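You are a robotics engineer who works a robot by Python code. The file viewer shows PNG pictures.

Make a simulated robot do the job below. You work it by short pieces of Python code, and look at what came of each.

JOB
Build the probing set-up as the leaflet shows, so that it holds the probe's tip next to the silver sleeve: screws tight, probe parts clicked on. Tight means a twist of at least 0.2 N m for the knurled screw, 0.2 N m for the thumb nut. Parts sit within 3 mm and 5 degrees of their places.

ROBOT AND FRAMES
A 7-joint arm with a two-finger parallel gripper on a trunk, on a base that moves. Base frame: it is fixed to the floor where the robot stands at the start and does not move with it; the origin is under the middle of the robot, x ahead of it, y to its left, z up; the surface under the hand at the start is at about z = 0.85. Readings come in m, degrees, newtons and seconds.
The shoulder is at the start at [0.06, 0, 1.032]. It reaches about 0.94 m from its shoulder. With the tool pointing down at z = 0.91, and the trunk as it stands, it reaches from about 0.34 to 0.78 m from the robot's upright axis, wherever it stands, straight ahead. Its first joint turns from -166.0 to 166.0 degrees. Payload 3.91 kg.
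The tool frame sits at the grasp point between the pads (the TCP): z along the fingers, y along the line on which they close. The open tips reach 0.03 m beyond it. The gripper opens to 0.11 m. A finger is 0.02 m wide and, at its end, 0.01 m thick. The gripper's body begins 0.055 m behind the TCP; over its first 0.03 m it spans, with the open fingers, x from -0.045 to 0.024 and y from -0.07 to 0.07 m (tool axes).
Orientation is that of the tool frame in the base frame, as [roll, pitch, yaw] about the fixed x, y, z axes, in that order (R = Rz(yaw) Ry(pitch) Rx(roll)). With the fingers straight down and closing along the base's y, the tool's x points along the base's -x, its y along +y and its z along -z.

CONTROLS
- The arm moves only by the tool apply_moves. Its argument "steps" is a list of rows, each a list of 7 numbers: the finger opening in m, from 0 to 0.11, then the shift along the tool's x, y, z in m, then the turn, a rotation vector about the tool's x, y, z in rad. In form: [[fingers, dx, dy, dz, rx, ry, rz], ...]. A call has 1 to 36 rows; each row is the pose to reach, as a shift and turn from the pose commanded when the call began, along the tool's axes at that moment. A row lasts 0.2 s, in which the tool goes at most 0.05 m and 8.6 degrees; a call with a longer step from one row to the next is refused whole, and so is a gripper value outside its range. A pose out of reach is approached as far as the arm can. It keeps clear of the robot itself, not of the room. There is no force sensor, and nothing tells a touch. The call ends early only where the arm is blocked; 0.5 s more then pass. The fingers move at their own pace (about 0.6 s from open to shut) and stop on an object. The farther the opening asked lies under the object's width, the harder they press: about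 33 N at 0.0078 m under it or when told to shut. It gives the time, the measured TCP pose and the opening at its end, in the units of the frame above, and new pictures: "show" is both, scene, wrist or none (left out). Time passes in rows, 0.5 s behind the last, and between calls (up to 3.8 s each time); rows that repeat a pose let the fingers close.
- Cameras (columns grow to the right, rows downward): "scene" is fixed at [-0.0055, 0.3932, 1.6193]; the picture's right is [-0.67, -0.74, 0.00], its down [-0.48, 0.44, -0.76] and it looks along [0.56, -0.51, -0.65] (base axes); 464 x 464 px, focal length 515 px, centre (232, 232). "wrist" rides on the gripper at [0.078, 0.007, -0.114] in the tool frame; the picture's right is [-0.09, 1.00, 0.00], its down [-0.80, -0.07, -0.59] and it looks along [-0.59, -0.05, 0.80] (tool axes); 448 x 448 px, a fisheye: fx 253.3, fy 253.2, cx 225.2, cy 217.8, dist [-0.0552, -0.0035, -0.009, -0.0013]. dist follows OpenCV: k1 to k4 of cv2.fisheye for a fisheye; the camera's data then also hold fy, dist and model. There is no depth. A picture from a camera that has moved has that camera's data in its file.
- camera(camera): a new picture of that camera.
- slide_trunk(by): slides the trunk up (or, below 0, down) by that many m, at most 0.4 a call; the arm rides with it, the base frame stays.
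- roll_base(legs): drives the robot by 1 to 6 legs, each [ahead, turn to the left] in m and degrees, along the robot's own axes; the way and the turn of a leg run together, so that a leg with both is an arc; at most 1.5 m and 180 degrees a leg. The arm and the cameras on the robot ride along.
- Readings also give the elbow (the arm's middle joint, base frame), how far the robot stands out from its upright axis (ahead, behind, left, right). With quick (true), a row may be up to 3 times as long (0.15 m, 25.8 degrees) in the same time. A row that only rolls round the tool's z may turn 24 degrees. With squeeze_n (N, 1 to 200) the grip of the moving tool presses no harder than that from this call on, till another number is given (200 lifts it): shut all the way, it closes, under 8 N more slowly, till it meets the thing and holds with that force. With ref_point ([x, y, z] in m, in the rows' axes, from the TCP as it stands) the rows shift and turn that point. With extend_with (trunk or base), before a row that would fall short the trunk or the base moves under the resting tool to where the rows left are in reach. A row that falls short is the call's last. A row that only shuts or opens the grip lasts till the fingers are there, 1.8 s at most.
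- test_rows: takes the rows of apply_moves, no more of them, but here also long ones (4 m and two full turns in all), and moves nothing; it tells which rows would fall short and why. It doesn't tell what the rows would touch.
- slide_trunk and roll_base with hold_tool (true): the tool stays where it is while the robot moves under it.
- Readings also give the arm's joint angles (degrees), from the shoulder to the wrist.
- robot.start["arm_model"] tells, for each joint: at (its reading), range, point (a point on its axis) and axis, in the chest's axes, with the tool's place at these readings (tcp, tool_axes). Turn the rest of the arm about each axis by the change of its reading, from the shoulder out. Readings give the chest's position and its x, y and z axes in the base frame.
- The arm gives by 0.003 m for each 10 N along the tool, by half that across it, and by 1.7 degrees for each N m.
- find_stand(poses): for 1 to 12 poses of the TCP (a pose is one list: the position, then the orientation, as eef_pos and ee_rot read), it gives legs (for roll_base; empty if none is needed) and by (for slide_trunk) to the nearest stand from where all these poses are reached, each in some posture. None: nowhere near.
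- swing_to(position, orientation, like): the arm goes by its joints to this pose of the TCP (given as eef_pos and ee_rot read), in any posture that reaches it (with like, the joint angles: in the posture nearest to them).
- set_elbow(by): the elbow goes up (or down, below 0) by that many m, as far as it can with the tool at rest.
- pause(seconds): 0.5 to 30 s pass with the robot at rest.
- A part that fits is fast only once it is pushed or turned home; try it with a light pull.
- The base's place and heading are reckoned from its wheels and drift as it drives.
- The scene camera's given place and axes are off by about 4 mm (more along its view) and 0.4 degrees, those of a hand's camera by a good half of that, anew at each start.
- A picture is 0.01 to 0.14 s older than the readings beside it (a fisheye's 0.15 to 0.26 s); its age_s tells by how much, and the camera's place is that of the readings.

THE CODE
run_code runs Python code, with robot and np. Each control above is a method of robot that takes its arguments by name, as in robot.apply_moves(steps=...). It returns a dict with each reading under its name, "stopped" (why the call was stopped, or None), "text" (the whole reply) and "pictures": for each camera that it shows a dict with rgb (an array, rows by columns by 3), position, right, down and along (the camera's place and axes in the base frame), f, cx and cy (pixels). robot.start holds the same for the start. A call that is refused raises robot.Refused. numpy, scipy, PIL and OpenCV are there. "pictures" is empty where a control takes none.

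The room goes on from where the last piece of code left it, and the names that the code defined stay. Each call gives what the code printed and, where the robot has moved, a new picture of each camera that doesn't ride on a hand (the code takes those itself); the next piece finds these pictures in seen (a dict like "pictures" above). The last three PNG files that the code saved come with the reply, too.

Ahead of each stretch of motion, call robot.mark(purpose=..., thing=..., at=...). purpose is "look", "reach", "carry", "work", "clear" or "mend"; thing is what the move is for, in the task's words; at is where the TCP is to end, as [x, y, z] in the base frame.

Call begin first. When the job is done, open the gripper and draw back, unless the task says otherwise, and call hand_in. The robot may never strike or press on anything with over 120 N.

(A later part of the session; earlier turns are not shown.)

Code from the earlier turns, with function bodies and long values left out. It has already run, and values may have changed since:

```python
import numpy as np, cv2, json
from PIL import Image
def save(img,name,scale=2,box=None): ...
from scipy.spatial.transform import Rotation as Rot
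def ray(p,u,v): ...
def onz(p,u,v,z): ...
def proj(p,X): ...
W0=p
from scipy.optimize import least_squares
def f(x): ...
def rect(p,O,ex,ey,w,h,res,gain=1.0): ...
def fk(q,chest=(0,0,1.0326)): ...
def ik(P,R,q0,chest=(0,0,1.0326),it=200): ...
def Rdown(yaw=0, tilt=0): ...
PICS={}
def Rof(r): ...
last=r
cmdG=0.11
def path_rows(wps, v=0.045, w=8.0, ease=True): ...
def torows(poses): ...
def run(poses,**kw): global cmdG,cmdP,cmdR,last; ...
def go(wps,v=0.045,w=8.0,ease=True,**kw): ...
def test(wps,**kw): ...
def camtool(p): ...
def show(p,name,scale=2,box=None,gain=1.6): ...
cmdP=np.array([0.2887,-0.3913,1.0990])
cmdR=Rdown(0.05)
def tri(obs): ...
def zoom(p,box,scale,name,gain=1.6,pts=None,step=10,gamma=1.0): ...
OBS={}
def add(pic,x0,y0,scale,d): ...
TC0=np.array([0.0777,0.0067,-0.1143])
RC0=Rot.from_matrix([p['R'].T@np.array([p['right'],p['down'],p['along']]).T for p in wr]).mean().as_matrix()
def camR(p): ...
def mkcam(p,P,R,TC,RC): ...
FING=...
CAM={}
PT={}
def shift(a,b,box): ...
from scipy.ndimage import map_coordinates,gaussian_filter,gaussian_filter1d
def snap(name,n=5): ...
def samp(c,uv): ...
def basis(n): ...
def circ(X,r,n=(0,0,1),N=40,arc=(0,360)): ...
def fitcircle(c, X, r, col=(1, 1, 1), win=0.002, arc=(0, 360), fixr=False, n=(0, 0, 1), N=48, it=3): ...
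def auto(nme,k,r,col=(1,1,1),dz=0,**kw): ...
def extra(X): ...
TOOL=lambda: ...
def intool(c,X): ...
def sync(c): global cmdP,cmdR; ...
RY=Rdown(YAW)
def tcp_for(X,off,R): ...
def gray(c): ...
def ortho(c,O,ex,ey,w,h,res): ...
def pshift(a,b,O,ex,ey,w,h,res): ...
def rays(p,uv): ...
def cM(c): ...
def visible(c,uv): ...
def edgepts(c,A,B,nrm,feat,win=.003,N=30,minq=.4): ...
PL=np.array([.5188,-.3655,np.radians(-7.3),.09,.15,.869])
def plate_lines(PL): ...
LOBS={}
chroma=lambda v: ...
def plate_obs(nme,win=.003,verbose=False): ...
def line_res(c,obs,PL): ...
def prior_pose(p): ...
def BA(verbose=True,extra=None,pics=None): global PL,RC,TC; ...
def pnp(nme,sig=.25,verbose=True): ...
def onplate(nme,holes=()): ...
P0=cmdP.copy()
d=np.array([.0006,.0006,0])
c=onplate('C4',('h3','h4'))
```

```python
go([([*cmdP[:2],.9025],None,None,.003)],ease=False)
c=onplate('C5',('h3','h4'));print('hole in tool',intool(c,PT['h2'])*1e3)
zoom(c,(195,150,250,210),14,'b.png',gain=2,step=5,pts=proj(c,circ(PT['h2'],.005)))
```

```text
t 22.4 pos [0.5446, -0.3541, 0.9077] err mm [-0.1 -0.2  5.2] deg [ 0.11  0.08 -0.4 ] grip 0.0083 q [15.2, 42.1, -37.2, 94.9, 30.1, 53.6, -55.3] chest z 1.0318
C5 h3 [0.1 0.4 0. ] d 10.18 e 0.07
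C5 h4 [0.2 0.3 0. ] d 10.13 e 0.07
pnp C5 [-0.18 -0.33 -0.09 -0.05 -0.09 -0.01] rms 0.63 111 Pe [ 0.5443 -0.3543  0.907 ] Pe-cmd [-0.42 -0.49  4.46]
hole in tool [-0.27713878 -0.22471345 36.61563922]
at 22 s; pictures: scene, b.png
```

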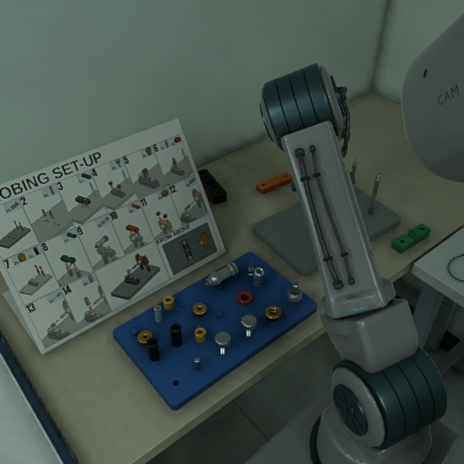

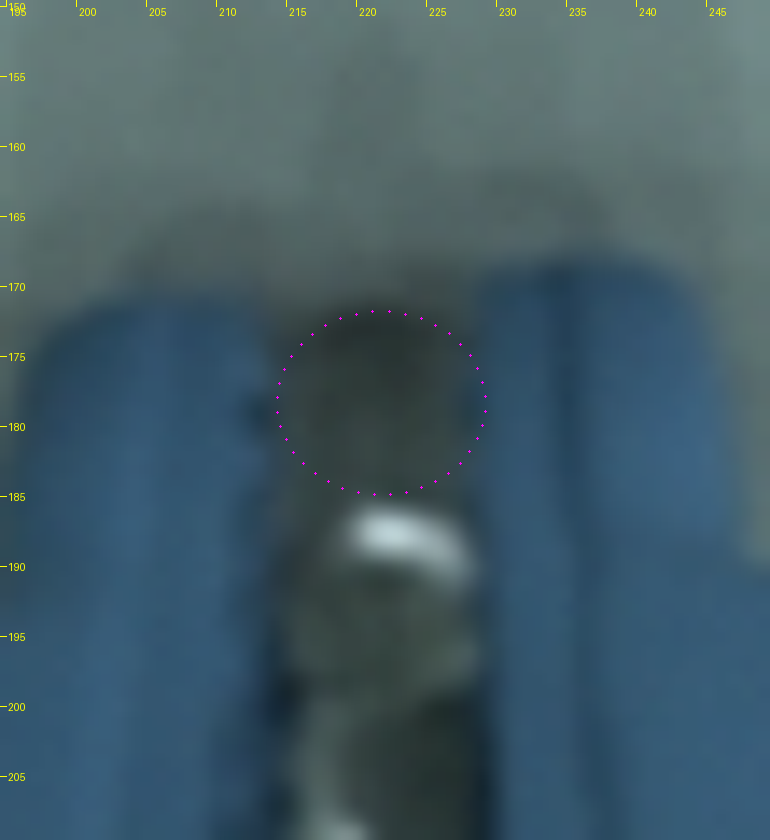

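```python
robot.mark(purpose='clear',thing='first dowel pin',at=[.5447,-.354,.94])
w=[([*cmdP[:2],.907],None,None),([*cmdP[:2],.907],None,.026),([*cmdP[:2],.94],None,.026,.02)]
go(w,ease=False)
c=onplate('C6',('h3','h4'))
PT['p2top']=np.array([*PT['h2'][:2],.8885])
zoom(c,(180,120,270,210),10,'a.png',gain=2,step=5,pts=proj(c,circ(PT['p2top'],.0045)))
robot.mark(purpose='reach',thing='second dowel pin',at=[.4161,.0913,.906])
go([([.53,-.30,.975],None,None),([.425,.06,.975],None,None),([.4161,.0913,.93],None,None,.02)])
c=snap('D1')
zoom(c,(170,130,280,230),9,'b.png',gain=1.4,pts=proj(c,circ(PT['pinB'],.0045)))
for k,r_,col in (('screwB',.0135,(-1,0,0)),('screwA',.0135,(-1,0,0)),('pinB',.0045,(-1,0,0))): auto('D1',k,r_,col)
c=pnp('D1');print(intool(c,PT['pinB'])*1e3)
```

```text
t 23.8 pos [0.543, -0.3535, 0.9414] err mm [-1.7  0.4  1.4] deg [ 0.01  0.1  -0.4 ] grip 0.0254 q [14.4, 39.1, -38.4, 93.8, 27.8, 57.1, -53.6] chest z 1.032
C6 h3 [-1.2 -0.1  0. ] d 10.1 e 0.11
C6 h4 [-1.4  0.2  0. ] d 9.93 e 0.09
pnp C6 [ 1.63 -0.23 -2.54 -0.04 -0.08 -0.03] rms 0.61 138 Pe [ 0.5451 -0.3537  0.9384] Pe-cmd [ 0.33  0.2  -1.6 ]
t 27.3 pos [0.4179, 0.0924, 0.9306] err mm [1.8 1.1 0.6] deg [ 0.11  0.08 -0.4 ] grip 0.0254 q [-47.2, 6.4, -30.7, 141.2, 6.2, 33.5, 19.9] chest z 1.0331
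D1 screwB [ 0.8 -0.3  0. ] d 26.84 e 0.19
D1 screwA [ 0.6 -0.5  0. ] d 27.03 e 0.15
D1 pinB [ 0.8 -0.4  0. ] d 9.91 e 0.13
pnp D1 [-0.65  0.32 -0.16  0.    0.01  0.01] rms 0.41 6 Pe [0.4173 0.0924 0.9304] Pe-cmd [1.22 1.13 0.38]
[ 1.00849956 -1.34582716 43.22483875]
at 27 s; pictures: scene, a.png, b.png
```

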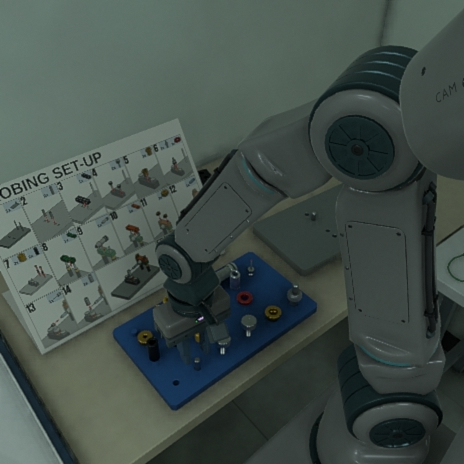

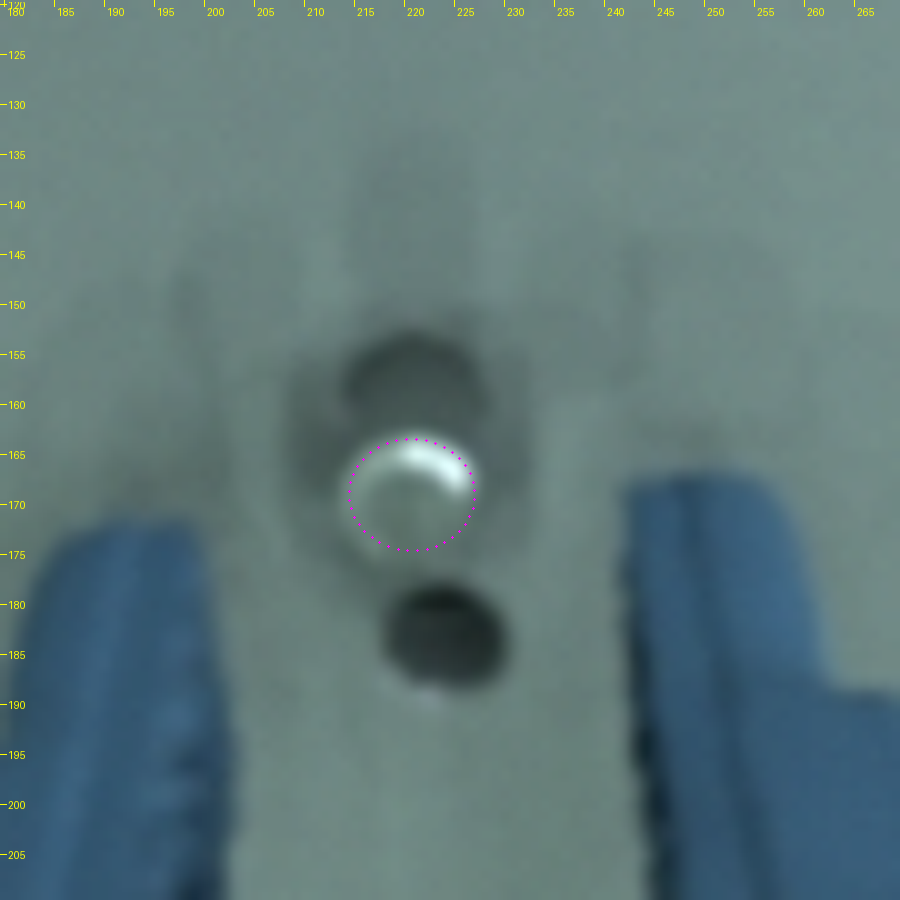

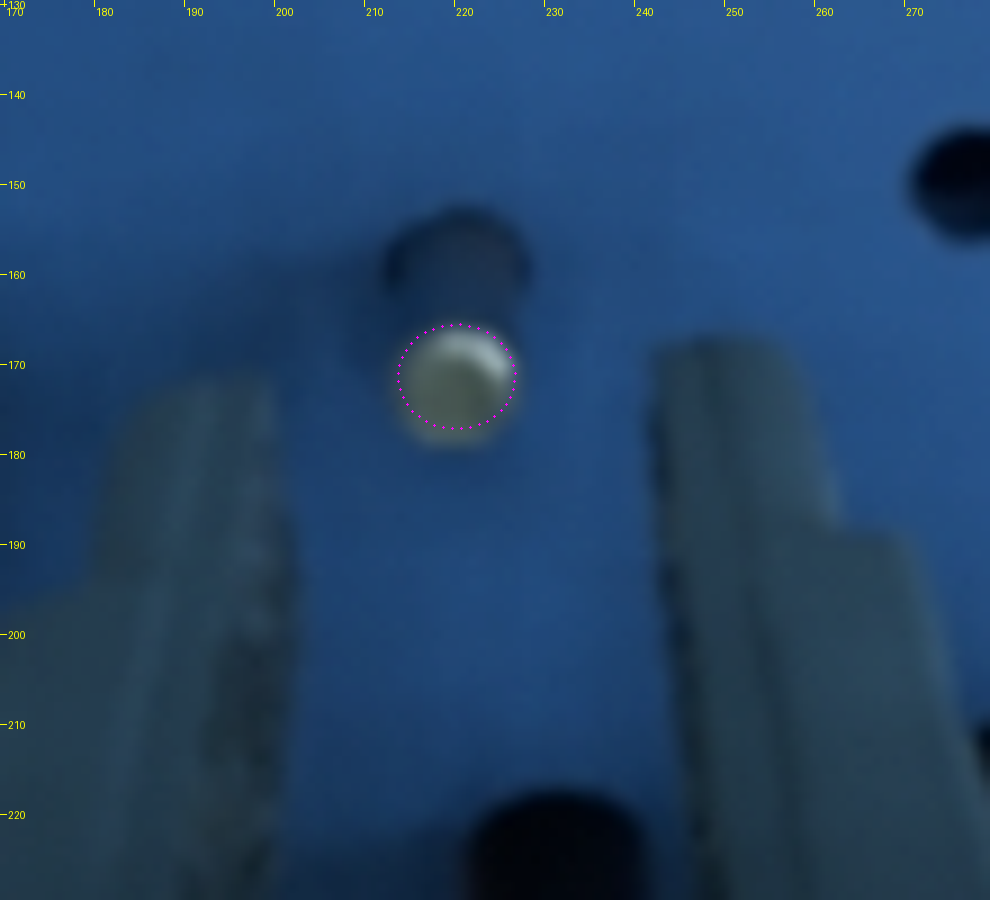

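```python
def path_rows(wps,v=0.045,w=8.0,ease=True):
    out=[];P0,R0,g0=cmdP,cmdR,cmdG
    for k,wp in enumerate(wps):
        P1=P0 if wp[0] is None else np.array(wp[0],float);R1=R0 if wp[1] is None else wp[1];g1=g0 if wp[2] is None else wp[2]
        vv=wp[3] if len(wp)>3 else v
        rv=Rot.from_matrix(R0.T@R1).as_rotvec();L=np.linalg.norm(P1-P0);A=np.degrees(np.linalg.norm(rv))
        m=max(L/vv,A/w);n=max(1,int(np.ceil(m-1e-6)));wt=[1.]*n
        if ease and (L>.004 or A>1.5):
            head=[.5] if (k==0 and m>=2 and (L/n>.015 or A/n>4)) else []
            tail=([.55,.15] if L/n>.012 or A/n>3 else [.25]) if k==len(wps)-1 else []
            wt=head+[1.]*max(1,int(np.ceil(m-sum(head)-sum(tail)-1e-6)))+tail
        ts=np.cumsum(wt)/sum(wt)
        for t in ts: out.append((P0+t*(P1-P0),R0@Rot.from_rotvec(rv*t).as_matrix(),g1))
        P0,R0,g0=P1,R1,g1
    return out
def snap(name,n=5):
    ps=[robot.camera(camera='wrist')['pictures']['wrist'] for i in range(n+2)][2:]
    p=ps[-1];p['fl']=np.mean([a['rgb'].astype(np.float32) for a in ps],0).astype(np.float32);p['rgb']=np.round(p['fl']).astype(np.uint8)
    if np.ptp([a['position'] for a in ps],axis=0).max()>0: print('camera readings differ',[a['position'] for a in ps])
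    p['P']=np.array(last['eef_pos']);p['R']=Rof(last);p['g']=last['grip_width'];p['cP']=cmdP.copy();p['cR']=cmdR.copy();p['q']=last['joint angles']
    PICS[name]=p;P,R=prior_pose(p);CAM[name]=mkcam(p,P,R,TC,RC);return CAM[name]
def align(c,X,off): return c['cP']+np.array(X)-c['Re']@np.array(off)-c['Pe']
Pg=align(c,PT['pinB'],[0,-.0002,.018])
go([(Pg+[0,0,.014],None,None),(Pg,None,None,.008)])
c=snap('D2');im1=zoom(c,(195,150,250,210),12,None,gain=2,step=5)
go([(None,None,0.0)])
c=snap('D3');im2=zoom(c,(195,150,250,210),12,None,gain=2,step=5)
def row(ims,name='a.png'):
    W=sum(i.width for i in ims);H=max(i.height for i in ims);o=Image.new('RGB',(W,H));x=0
    for i in ims:o.paste(i,(x,0));x+=i.width
    o.save(name)
row([im1,im2])
```

```text
t 28.3 pos [0.4152, 0.0906, 0.906] err mm [0.3 0.2 1.2] deg [ 0.01  0.1  -0.4 ] grip 0.0254 q [-45.1, 10.4, -29.1, 142.8, 10.7, 28.7, 15.4] chest z 1.0331
t 28.9 pos [0.4151, 0.0906, 0.9061] err mm [0.2 0.2 1.3] deg [ 0.01  0.1  -0.4 ] grip 0.0087 q [-45.2, 10.4, -29.1, 142.8, 10.7, 28.7, 15.5] chest z 1.0331
at 29 s; pictures: scene, a.png
```

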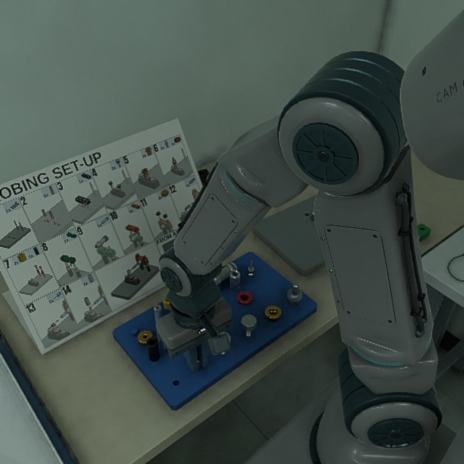

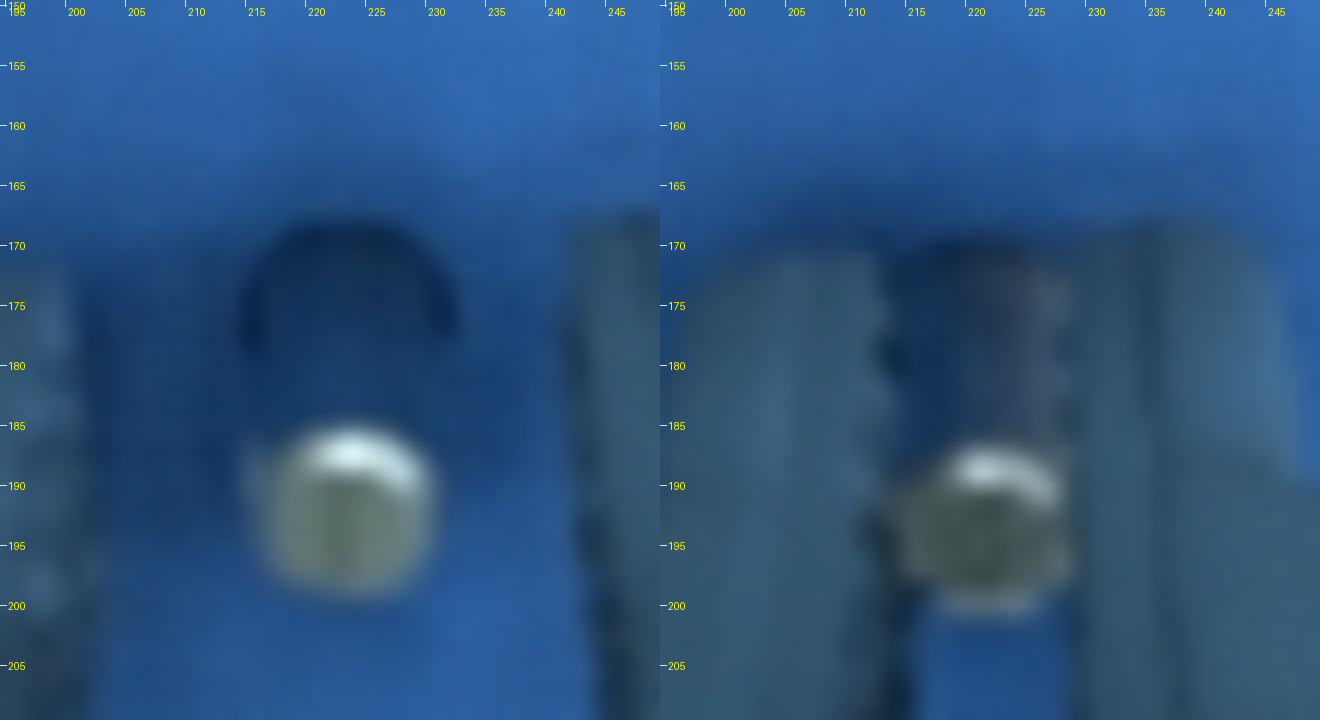

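```python
robot.mark(purpose='carry',thing='second dowel pin',at=[.4971,-.3486,.925])
H=PT['h3']
go([(cmdP+[0,0,.02],None,None,.012),([.425,.06,.985],None,None,.035),([.49,-.31,.98],None,None),([H[0]-.0003,H[1]+.0004,.952],None,None,.025)])
c=onplate('E1',('h3','h4'));print('hole in tool',intool(c,H)*1e3)
row([zoom(CAM['C1'],(195,145,250,210),12,None,gain=2,step=5),zoom(c,(195,145,250,210),12,None,gain=2,step=5,pts=proj(c,circ(H,.005)))])
```

```text
t 32.7 pos [0.497, -0.3482, 0.9503] err mm [ 0.2  0.  -1.7] deg [ 0.01  0.1  -0.4 ] grip 0.0087 q [11.4, 34.8, -44.3, 102.0, 28.9, 55.3, -59.1] chest z 1.032
E1 h3 [-0.2 -0.   0. ] d 9.89 e 0.15
E1 h4 [-0.1 -0.2  0. ] d 9.9 e 0.1
pnp E1 [ 0.01  0.2   0.28  0.02 -0.04  0.09] rms 0.53 74 Pe [ 0.497  -0.3482  0.951 ] Pe-cmd [ 0.14  0.05 -1.04]
hole in tool [-0.3193597  -0.48619387 80.64662915]
at 33 s; pictures: scene, a.png
```

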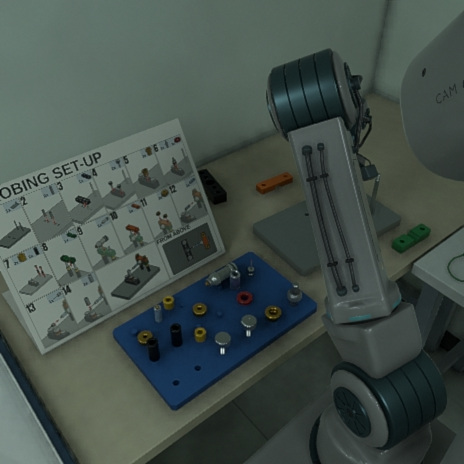

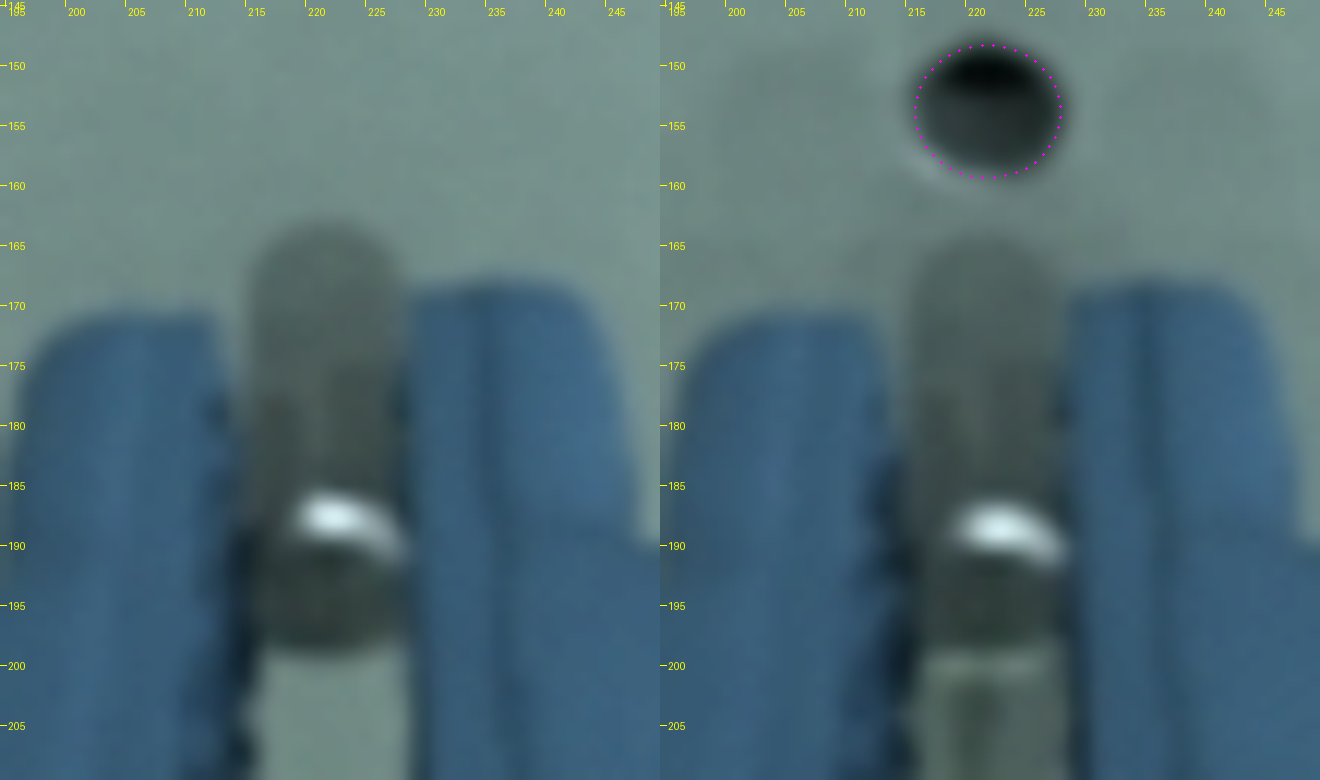

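```python
off=np.array([-.001,-.00035,.052])
go([(align(c,H,off+[0,0,.0025]),None,None,.009)])
c=onplate('E2',('h4',));print('hole in tool',intool(c,H)*1e3)
im1=zoom(c,(195,150,250,210),12,None,gain=2,step=5,pts=proj(c,circ(H,.005)))
robot.mark(purpose='work',thing='second dowel pin',at=[.497,-.3486,.907])
Pa=align(c,H,off)
go([(Pa+[0,0,.001],None,None),(Pa-[0,0,.006],None,None,.0025)],ease=False)
c=onplate('E3',('h4',));h=intool(c,H)*1e3;print('hole in tool',h)
if h[2]<47.5:
    go([(Pa-[0,0,.0195],None,None,.004)],ease=False)
    c=onplate('E4',('h4',));print('hole in tool',intool(c,H)*1e3)
row([im1,zoom(c,(195,150,250,210),12,None,gain=2,step=5,pts=proj(c,circ(H,.005)))])
```

```text
t 33.8 pos [0.4967, -0.3491, 0.9258] err mm [ 0.6 -0.9 -0.1] deg [ 0.11  0.08 -0.4 ] grip 0.0087 q [12.7, 36.7, -42.4, 103.3, 30.6, 52.2, -60.5] chest z 1.032
E2 h4 [0.1 0.2 0. ] d 9.85 e 0.1
pnp E2 [-0.46 -0.06  1.29 -0.01 -0.02  0.02] rms 0.45 61 Pe [ 0.4956 -0.3482  0.9268] Pe-cmd [-0.51  0.01  0.91]
hole in tool [-1.66077319 -0.20634753 56.4411534 ]
t 34.9 pos [0.496, -0.3479, 0.9154] err mm [-0.8  0.3 -0. ] deg [ 0.03  0.2  -0.4 ] grip 0.0087 q [13.1, 37.6, -41.7, 103.7, 31.2, 51.0, -60.9] chest z 1.032
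E3 h4 [-0.5  0.3  0. ] d 9.89 e 0.12
pnp E3 [ 0.04 -0.21  1.33 -0.07 -0.01  0.02] rms 0.52 57 Pe [ 0.4963 -0.3482  0.9165] Pe-cmd [-0.47 -0.02  1.08]
hole in tool [-1.02351842 -0.22774017 46.17373283]
t 35.9 pos [0.4969, -0.3482, 0.9088] err mm [ 0.1 -0.   6.9] deg [-0.   0.  -0.3] grip 0.0087 q [13.8, 38.3, -40.8, 104.0, 31.9, 49.9, -61.5] chest z 1.0322
E4 h4 [ 0.1 -0.1  0. ] d 10.0 e 0.09
pnp E4 [ 0.29 -0.14 -1.21 -0.06 -0.03  0.02] rms 0.55 55 Pe [ 0.4962 -0.3484  0.9075] Pe-cmd [-0.59 -0.17  5.61]
hole in tool [-0.95756288 -0.09582552 37.2057436 ]
at 36 s; pictures: scene, a.png
```

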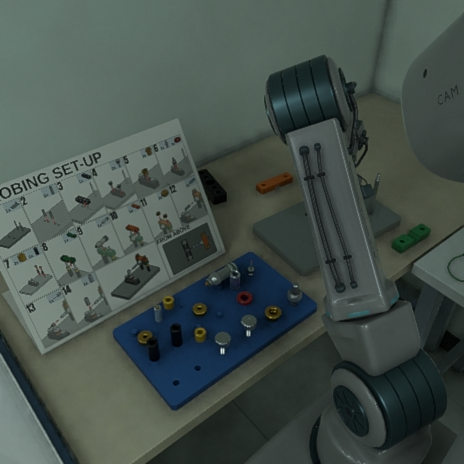

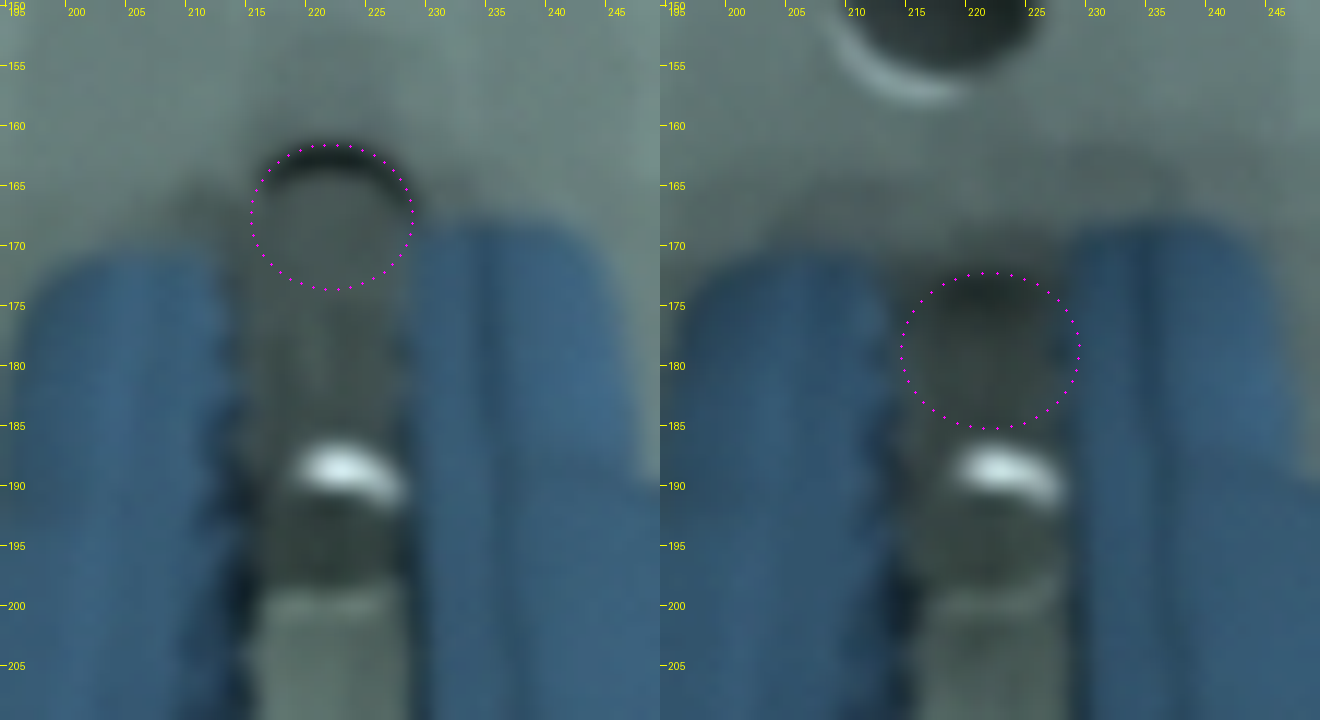

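```python
cs=CAM['S0']
for z in(.87,.875,.88):
    B=[onz(cs,*OBS[k]['S0'],z) for k in('bk1','bk2','bkc','bk3','bk4')];d=B[0]-B[4]
    print(z,B[2].round(4),np.linalg.norm(d).round(4),np.linalg.norm(B[1]-B[3]).round(4),np.degrees(np.arctan2(d[1],d[0])).round(1))
# height from the near vertical corner
u1,v1=(148+.5)/6-.5+190,(291+.5)/6-.5+150;u2,v2=(150+.5)/6-.5+190,(328+.5)/6-.5+150
X=onz(cs,u2,v2,.85);print(X,[(h,proj(cs,X+[0,0,h]).round(1)) for h in(.02,.024,.028)],u1,v1)
Bc=onz(cs,*OBS['bkc']['S0'],.874)
Rb=Rdown(-20)
test([([.497,-.348,.96],RY,.06),([*Bc[:2],.97],Rb,.06),([*Bc[:2],.94],Rb,.06),([*Bc[:2],.888],Rb,.06)])
show(CAM['E1'],'a.png')
```

```text
0.87 [ 0.8134 -0.2735  0.87  ] 0.0945 0.0489 -14.7
0.875 [ 0.8079 -0.2691  0.875 ] 0.0939 0.0485 -14.7
0.88 [ 0.8024 -0.2646  0.88  ] 0.0932 0.0482 -14.7
[ 0.75562611 -0.23932153  0.85      ] [(0.02, array([[214.4, 197.7]])), (0.024, array([[214.4, 196.3]])), (0.028, array([[214.4, 195. ]]))] 214.25 198.08333333333334
would fall short: row 2, 3 (row 2: the arm is stretched; short by 0.01 m and 0.0 degrees; another posture of the arm reaches the last pose; with extend_with the robot looks for a place from which the rows are in reach)
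at 36 s; pictures: scene, a.png
```

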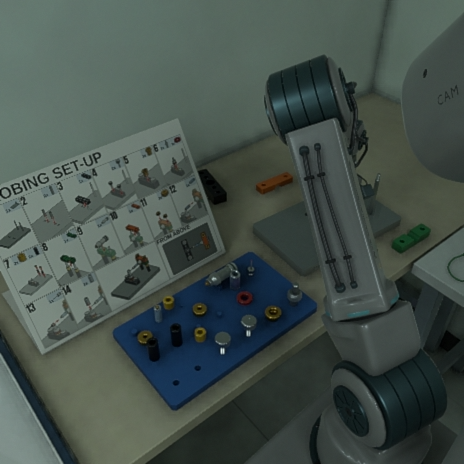

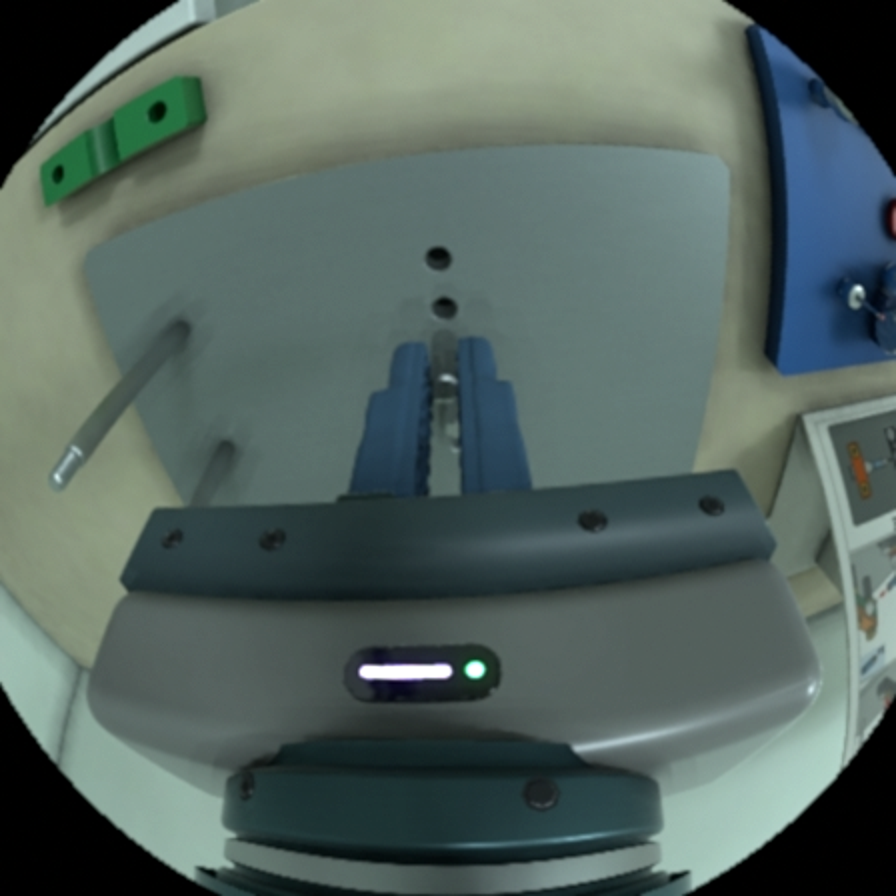

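```python
Rb=Rdown(-14.7,12)
Bc=onz(cs,*OBS['bkc']['S0'],.871)
goff=np.array([0,0,.023])
Pg=Bc-[0,0,.007]-Rb@goff
test([([.497,-.348,.95],RY,.06),([.73,-.30,.96],Rb,.06),(Pg+[0,0,.045],Rb,.06),(Pg,Rb,.06)])
robot.mark(purpose='clear',thing='second dowel pin',at=[.497,-.348,.945])
go([([*cmdP[:2],.9065],None,None),([*cmdP[:2],.9065],None,.03),([*cmdP[:2],.945],None,.03,.02)],ease=False)
robot.mark(purpose='reach',thing='black block',at=list(Pg))
go([([.72,-.305,.96],Rb,.06)])
c=snap('F1');show(c,'a.png')
print(fk(last['joint angles'],(.074,0,1.032))[2].round(3))
```

```text
every row is in reach
t 37.4 pos [0.4967, -0.3484, 0.9444] err mm [-0.1 -0.2 -0.6] deg [ 0.35  0.35 -0.3 ] grip 0.0296 q [11.7, 35.4, -43.8, 102.2, 29.3, 54.9, -59.4] chest z 1.0316
t 39.4 pos [0.7207, -0.3048, 0.9597] err mm [ 0.7  0.2 -0.3] deg [-0.04  0.22 -0.02] grip 0.0595 q [6.4, 49.6, -40.0, 72.5, 39.0, 59.0, -36.0] chest z 1.0335
[[ 0.134  0.     0.872]
 [ 0.134  0.     1.032]
 [ 0.22  -0.01   1.106]
 [ 0.438 -0.059  1.256]
 [ 0.531 -0.131  1.246]
 [ 0.68  -0.294  1.16 ]
 [ 0.694 -0.298  1.091]]
at 39 s; pictures: scene, a.png
```

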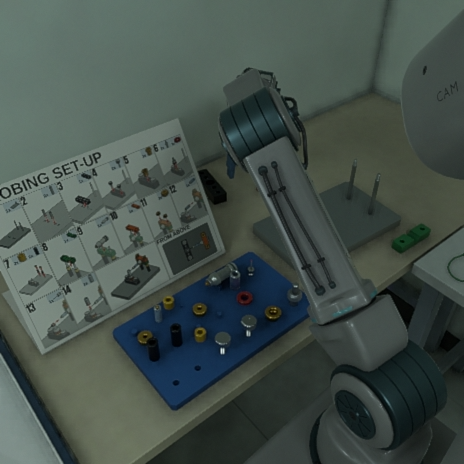

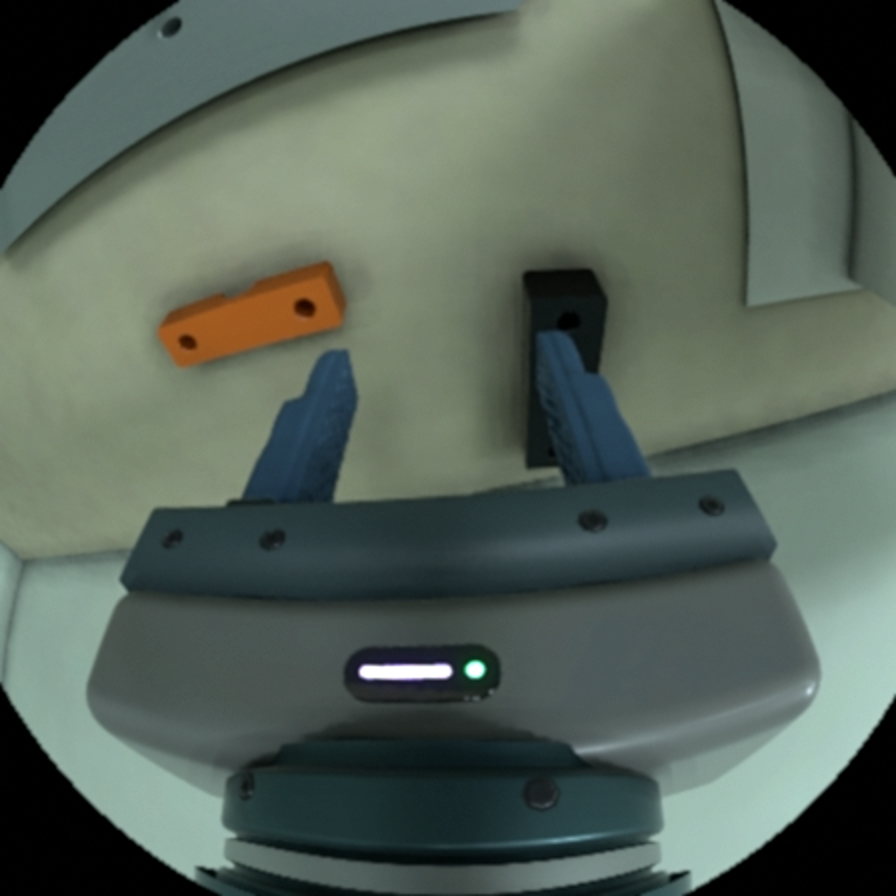

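```python
c=CAM['F1']
add('F1',0,0,2,dict(bk4=(568,321),or1=(187,342),or2=(305,308),h1=(171,27)))
for k in('bk4','or1','or2'):
    X,res=tri([(CAM[n],*uv) for n,uv in OBS[k].items()]);print(k,X.round(4),res);PT[k]=X
zt=PT['bk4'][2]
Bc=onz(cs,*OBS['bkc']['S0'],zt)+PT['bk4']-onz(cs,*OBS['bk4']['S0'],zt);print(Bc)
Pg=Bc-[0,0,.007]-Rb@goff
go([(Pg+[-.004,0,.04],None,None,.03)])
c=snap('F2');show(c,'a.png');zoom(c,(170,90,280,255),7,'b.png',gain=3,gamma=.7)
```

```text
bk4 [ 0.7684 -0.2606  0.8704] [array([0.1, 0.1]), array([0., 0.])]
or1 [ 0.7159 -0.444   0.859 ] [array([-0.3, -0.5]), array([-0.2,  0.4]), array([-1. ,  0.1]), array([ 2.3, -0.1])]
or2 [ 0.723  -0.3718  0.8635] [array([-0.2,  0.1]), array([0., 0.]), array([-0.2, -0.1]), array([ 0.7, -0.1])]
[ 0.81263958 -0.27307599  0.87044712]
t 41.0 pos [0.8043, -0.2711, 0.9254] err mm [ 0.3  0.8 -0.5] deg [-0.04  0.22 -0.02] grip 0.0595 q [7.2, 61.5, -37.9, 52.7, 39.0, 63.9, -24.6] chest z 1.0335
at 41 s; pictures: scene, a.png, b.png
```

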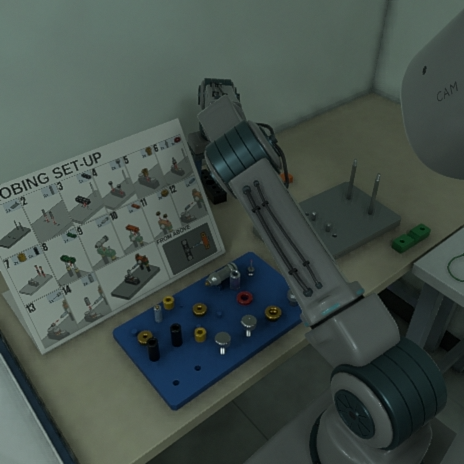

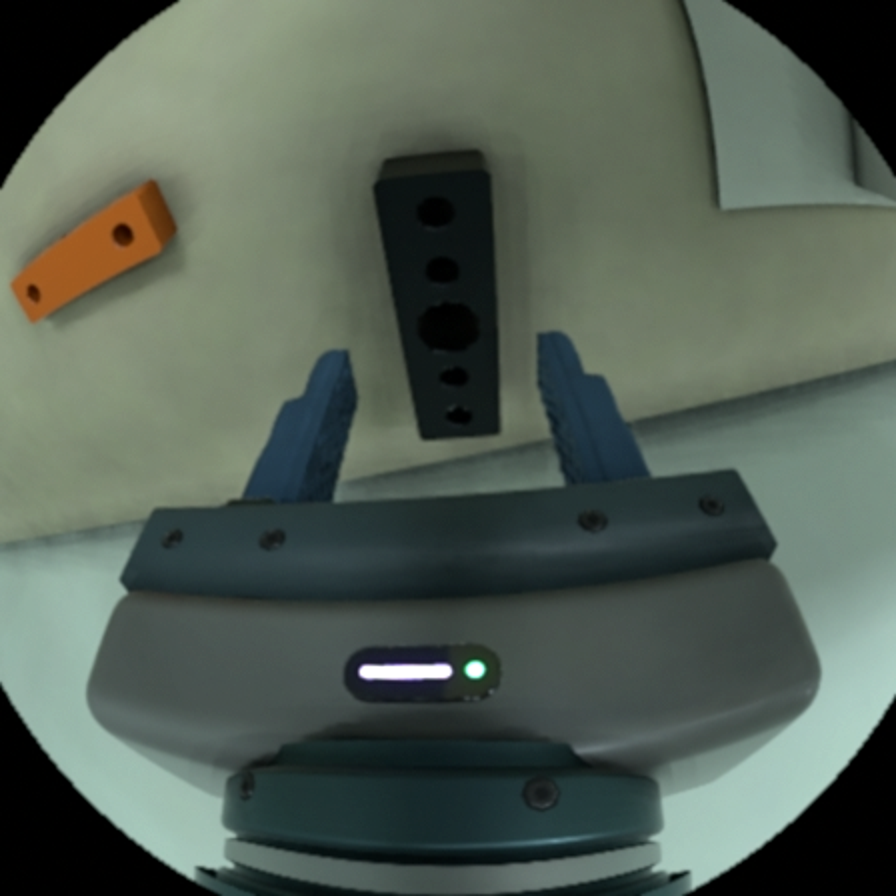

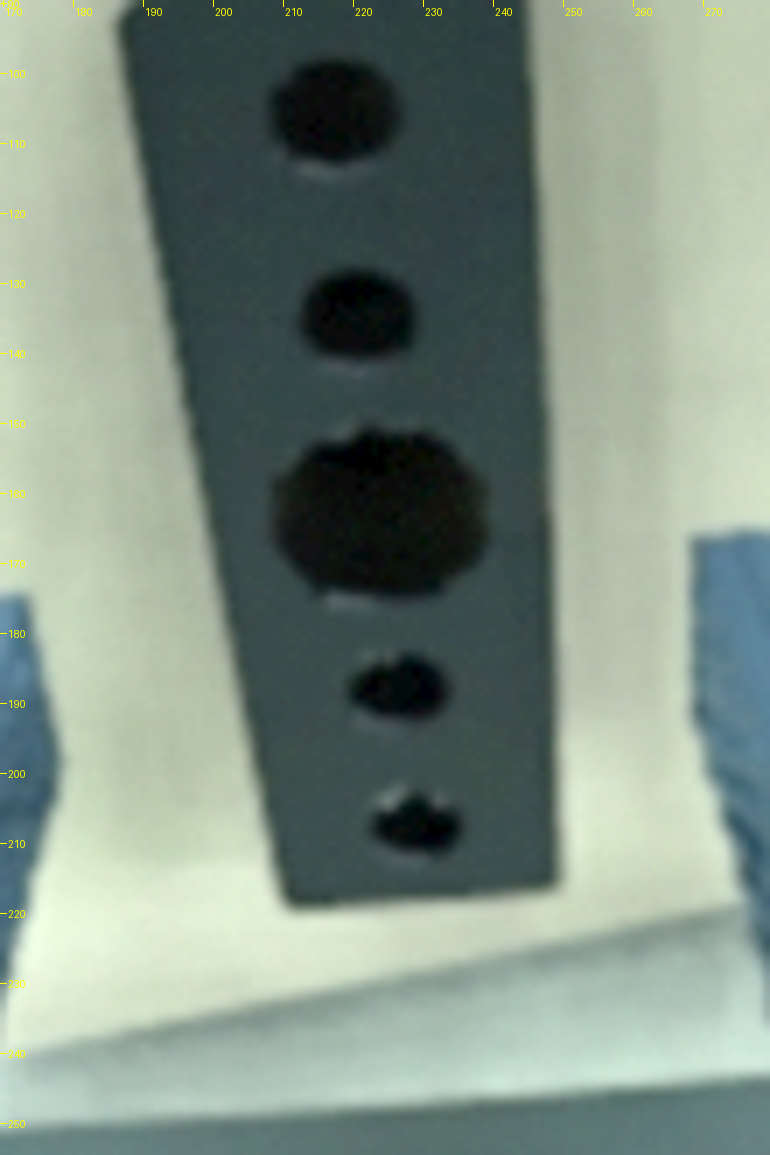

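```python
c=CAM['F2']
def frame(yaw): 
    a=np.radians(yaw);return np.array([np.cos(a),np.sin(a),0]),np.array([-np.sin(a),np.cos(a),0])
lum=lambda v:v.sum(-1)
def fit_edge(c,A,B,n,feat,win=.003,N=30,vis=True):
    global visible
    vv=visible
    if not vis: visible=lambda c,uv:np.ones(len(uv),bool)
    try: uv,d=edgepts(c,A,B,n,feat,win,N)
    finally: visible=vv
    # 3D points on the plane through A spanned by (B-A), n
    m=np.cross(B-A,n);D=rays(c,uv)@cM(c);o=np.array(c['position'])
    X=o+D*(((A-o)@m)/(D@m))[:,None]
    t=(X-A)@(B-A)/np.linalg.norm(B-A)**2;w=np.ones(len(t))
    for i in range(5):
        co=np.polyfit(t,d,1,w=w);e=d-np.polyval(co,t);w=1/np.sqrt(1+(e/.0002)**2)
    return np.polyval(co,0),np.polyval(co,1),np.sqrt((w**2*e**2).sum()/(w**2).sum()),len(t)
def fit_bar(c,C,ex,ey,hl,hw,feat,ends=(1,),vis=True,span=(-.9,.9)):
    for it in range(3):
        s={}
        for sg in(1,-1):
            s[sg]=fit_edge(c,C+sg*hw*ey+span[0]*hl*ex,C+sg*hw*ey+span[1]*hl*ex,sg*ey,feat,.003 if it==0 else .0015,vis=vis)
        d0=(s[1][0]-s[-1][0])/2;d1=(s[1][1]-s[-1][1])/2;ang=(d1-d0)/((span[1]-span[0])*hl)
        C=C+ey*(d0-ang*span[0]*hl);hw+=(s[1][0]+s[-1][0]+s[1][1]+s[-1][1])/4
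        ex,ey=ex+ang*ey,ey-ang*ex;ex/=np.linalg.norm(ex);ey/=np.linalg.norm(ey)
    taper=(s[1][1]+s[-1][1]-s[1][0]-s[-1][0])
    e={sg:fit_edge(c,C+sg*hl*ex-.7*hw*ey,C+sg*hl*ex+.7*hw*ey,sg*ex,feat,.005,N=12,vis=vis) for sg in ends}
    print('width',round(hw*2e3,2),'taper',round(taper*1e3,2),'rms',[round(s[k][2]*1e3,2) for k in s],'ends',{k:round((hl+(v[0]+v[1])/2)*1e3,2) for k,v in e.items()})
    return C,ex,ey,hw
ex,ey=frame(-14.7)
C,ex,ey,hw=fit_bar(c,Bc,ex,ey,.06,.017,lum,ends=(1,-1))
print(C,np.degrees(np.arctan2(ex[1],ex[0])))
for s_,r_ in((-.046,.005),(-.024,.005),(0,.011),(.024,.005),(.046,.005)):
    X,rr,e=fitcircle(c,C+s_*ex,r_);print(s_,((X-C)@ex*1e3).round(2),((X-C)@ey*1e3).round(2),round(rr*2e3,2),round(e*1e3,2))
im=np.clip(ortho(c,C,ex,-ey,.15,.06,.00012)*3/255,0,1)**.7*255;Image.fromarray(im.astype(np.uint8)).save('a.png')
add('F2',0,0,2,dict(or1=(33,293),or2=(122,234)))
```

```text
width 36.32 taper -0.34 rms [np.float64(0.1), np.float64(0.11)] ends {1: np.float64(61.91), -1: np.float64(60.37)}
[ 0.81294423 -0.27191495  0.87044712] -14.819772276031532
-0.046 -46.64 0.2 11.27 0.19
-0.024 -24.36 0.17 11.03 0.17
0 0.65 0.23 22.83 0.26
0.024 25.1 0.52 10.52 0.27
0.046 47.77 0.9 10.15 0.24
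at 41 s; pictures: a.png
```

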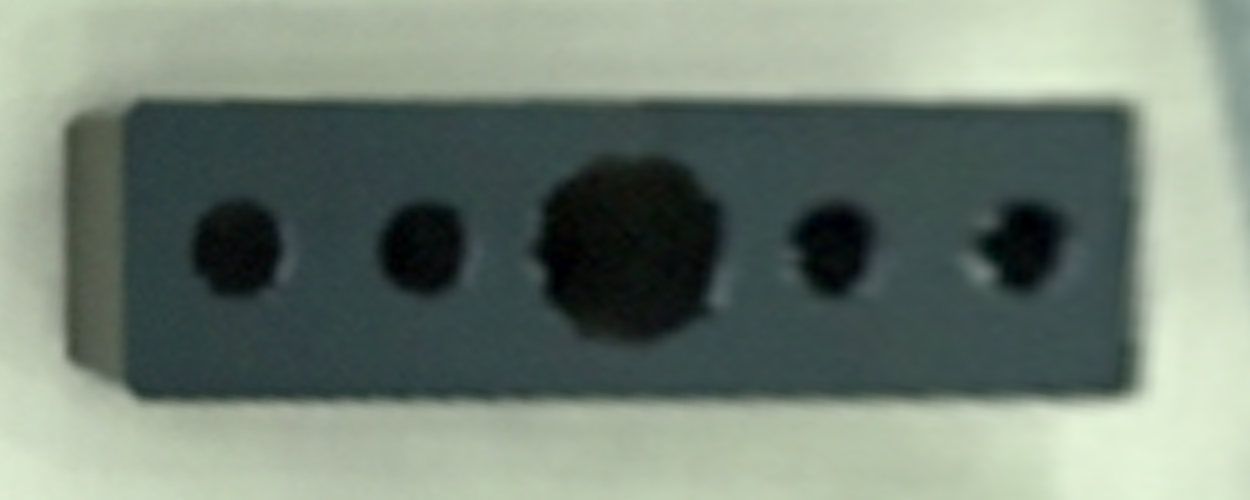

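```python
C=onz(c,*proj(c,C+.0006*ex)[0],.8738)
C,ex,ey,hw=fit_bar(c,C,ex,ey,.06,.018,lum,ends=(1,-1))
for s_,r_ in((-.046,.0055),(-.024,.0055),(0,.011),(.024,.005),(.046,.005)):
    X,rr,e=fitcircle(c,C+s_*ex,r_);print(s_,((X-C)@ex*1e3).round(2),((X-C)@ey*1e3).round(2),round(rr*2e3,2),round(e*1e3,2))
BK=dict(C=C,ex=ex,ey=ey)
Pg=align(c,C-[0,0,.008],goff);print(C,Pg)
go([(Pg+[-.001,0,.022],None,.056,.02),(Pg,None,.056,.011)])
c=snap('F3')
C3_,ex3,ey3,hw=fit_bar(c,C,ex,ey,.06,.018,lum,ends=(-1,),span=(-.9,-.2));print(intool(c,C3_)*1e3,c['Re'].T@ex3)
go([(None,None,0.0)])
c=snap('F4');show(c,'a.png');zoom(c,(170,90,280,255),7,'b.png',gain=3,gamma=.7)
```

```text
width 35.51 taper -0.41 rms [np.float64(0.09), np.float64(0.1)] ends {1: np.float64(59.95), -1: np.float64(59.61)}
-0.046 -46.19 0.21 11.02 0.19
-0.024 -24.4 0.18 10.79 0.16
0 0.05 0.23 22.32 0.25
0.024 23.95 0.52 10.28 0.27
0.046 46.13 0.88 9.92 0.24
[ 0.81118943 -0.27129126  0.8738    ] [ 0.80666694 -0.27118175  0.88891518]
t 42.1 pos [0.8062, -0.2726, 0.887] err mm [-0.5 -1.4 -1.9] deg [-0.04  0.22 -0.02] grip 0.0555 q [7.0, 64.6, -37.9, 53.3, 41.1, 60.9, -25.7] chest z 1.0316
width 34.86 taper 0.03 rms [np.float64(0.04), np.float64(0.07)] ends {-1: np.float64(61.12)}
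[-1.63673995  1.25471588 13.52337042] [-0.97887381 -0.00254819  0.20444944]
t 43.1 pos [0.807, -0.2711, 0.8862] err mm [ 0.3  0.1 -2.7] deg [-0.02  0.32 -0.02] grip 0.0358 q [7.1, 64.6, -37.9, 53.0, 41.0, 61.2, -25.5] chest z 1.0316
at 43 s; pictures: scene, a.png, b.png
```

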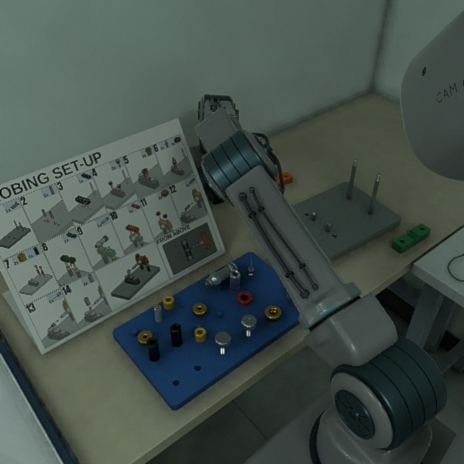

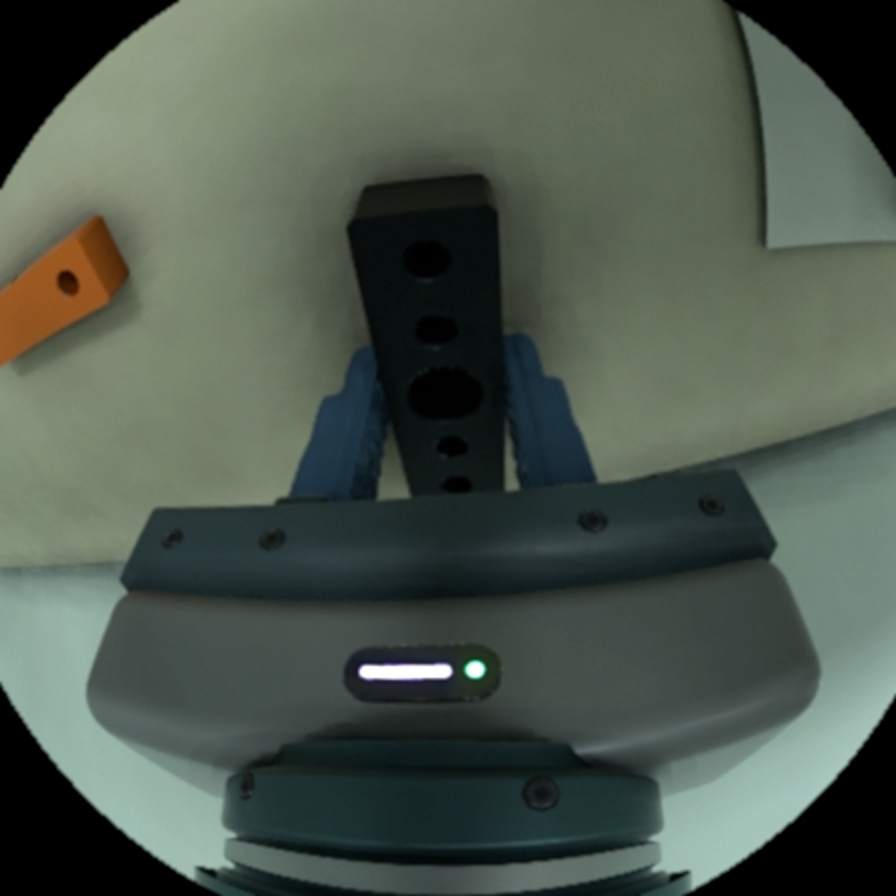

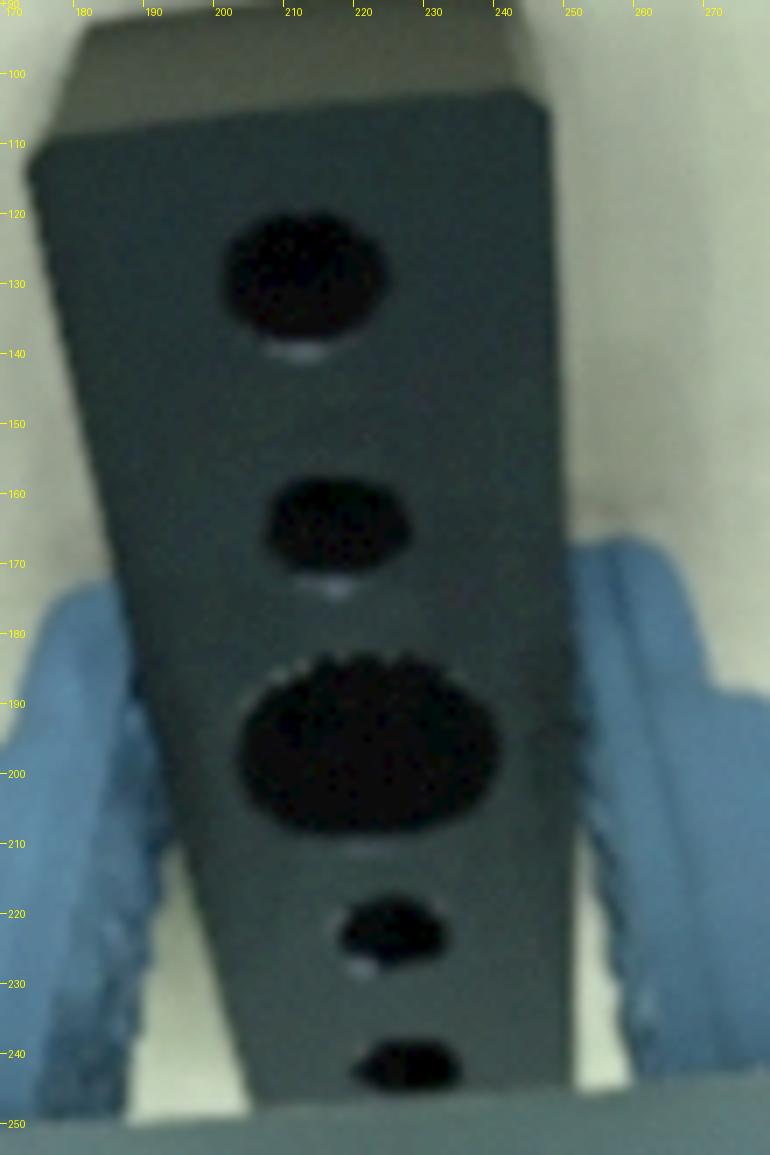

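```python
c4=CAM['F4']
nt=c4['Re'].T@np.array([0,0,1.]);print('up in tool',nt)
PYAW=np.degrees(PL[2]);pex,pey=frame(PYAW)
PC=(PT['h2']+PT['h3'])/2;print(PC)
Rp=Rdown(PYAW,12)
boff=np.array([-.0016,0,.0135])
Ph=PC+[0,0,.018+.018+.024]-Rp@boff
robot.mark(purpose='carry',thing='black block',at=list(PC+[0,0,.024]-Rp@boff))
go([(cmdP+[-.004,-.002,.03],None,None,.015),([.73,-.305,.962],None,None,.035),(Ph+[.03,0,.012],Rp,None),(Ph,Rp,None,.02)])
c=onplate('G1');show(c,'a.png');zoom(c,(170,80,280,255),6,'b.png',gain=3,gamma=.7)
```

```text
up in tool [-2.02793052e-01 -5.32880169e-04 -9.79221474e-01]
[ 0.52081379 -0.35160315  0.87033018]
t 46.2 pos [0.5155, -0.3513, 0.9417] err mm [-1.  -0.2 -1.5] deg [ 0.01  0.1  -0.25] grip 0.0359 q [16.4, 31.7, -38.2, 106.6, 39.6, 45.2, -69.3] chest z 1.0315
pnp G1 [ 0.93 -0.6   0.04 -0.02 -0.14  0.05] rms 0.53 88 Pe [ 0.5162 -0.3519  0.9426] Pe-cmd [-0.23 -0.87 -0.63]
at 46 s; pictures: scene, a.png, b.png
```

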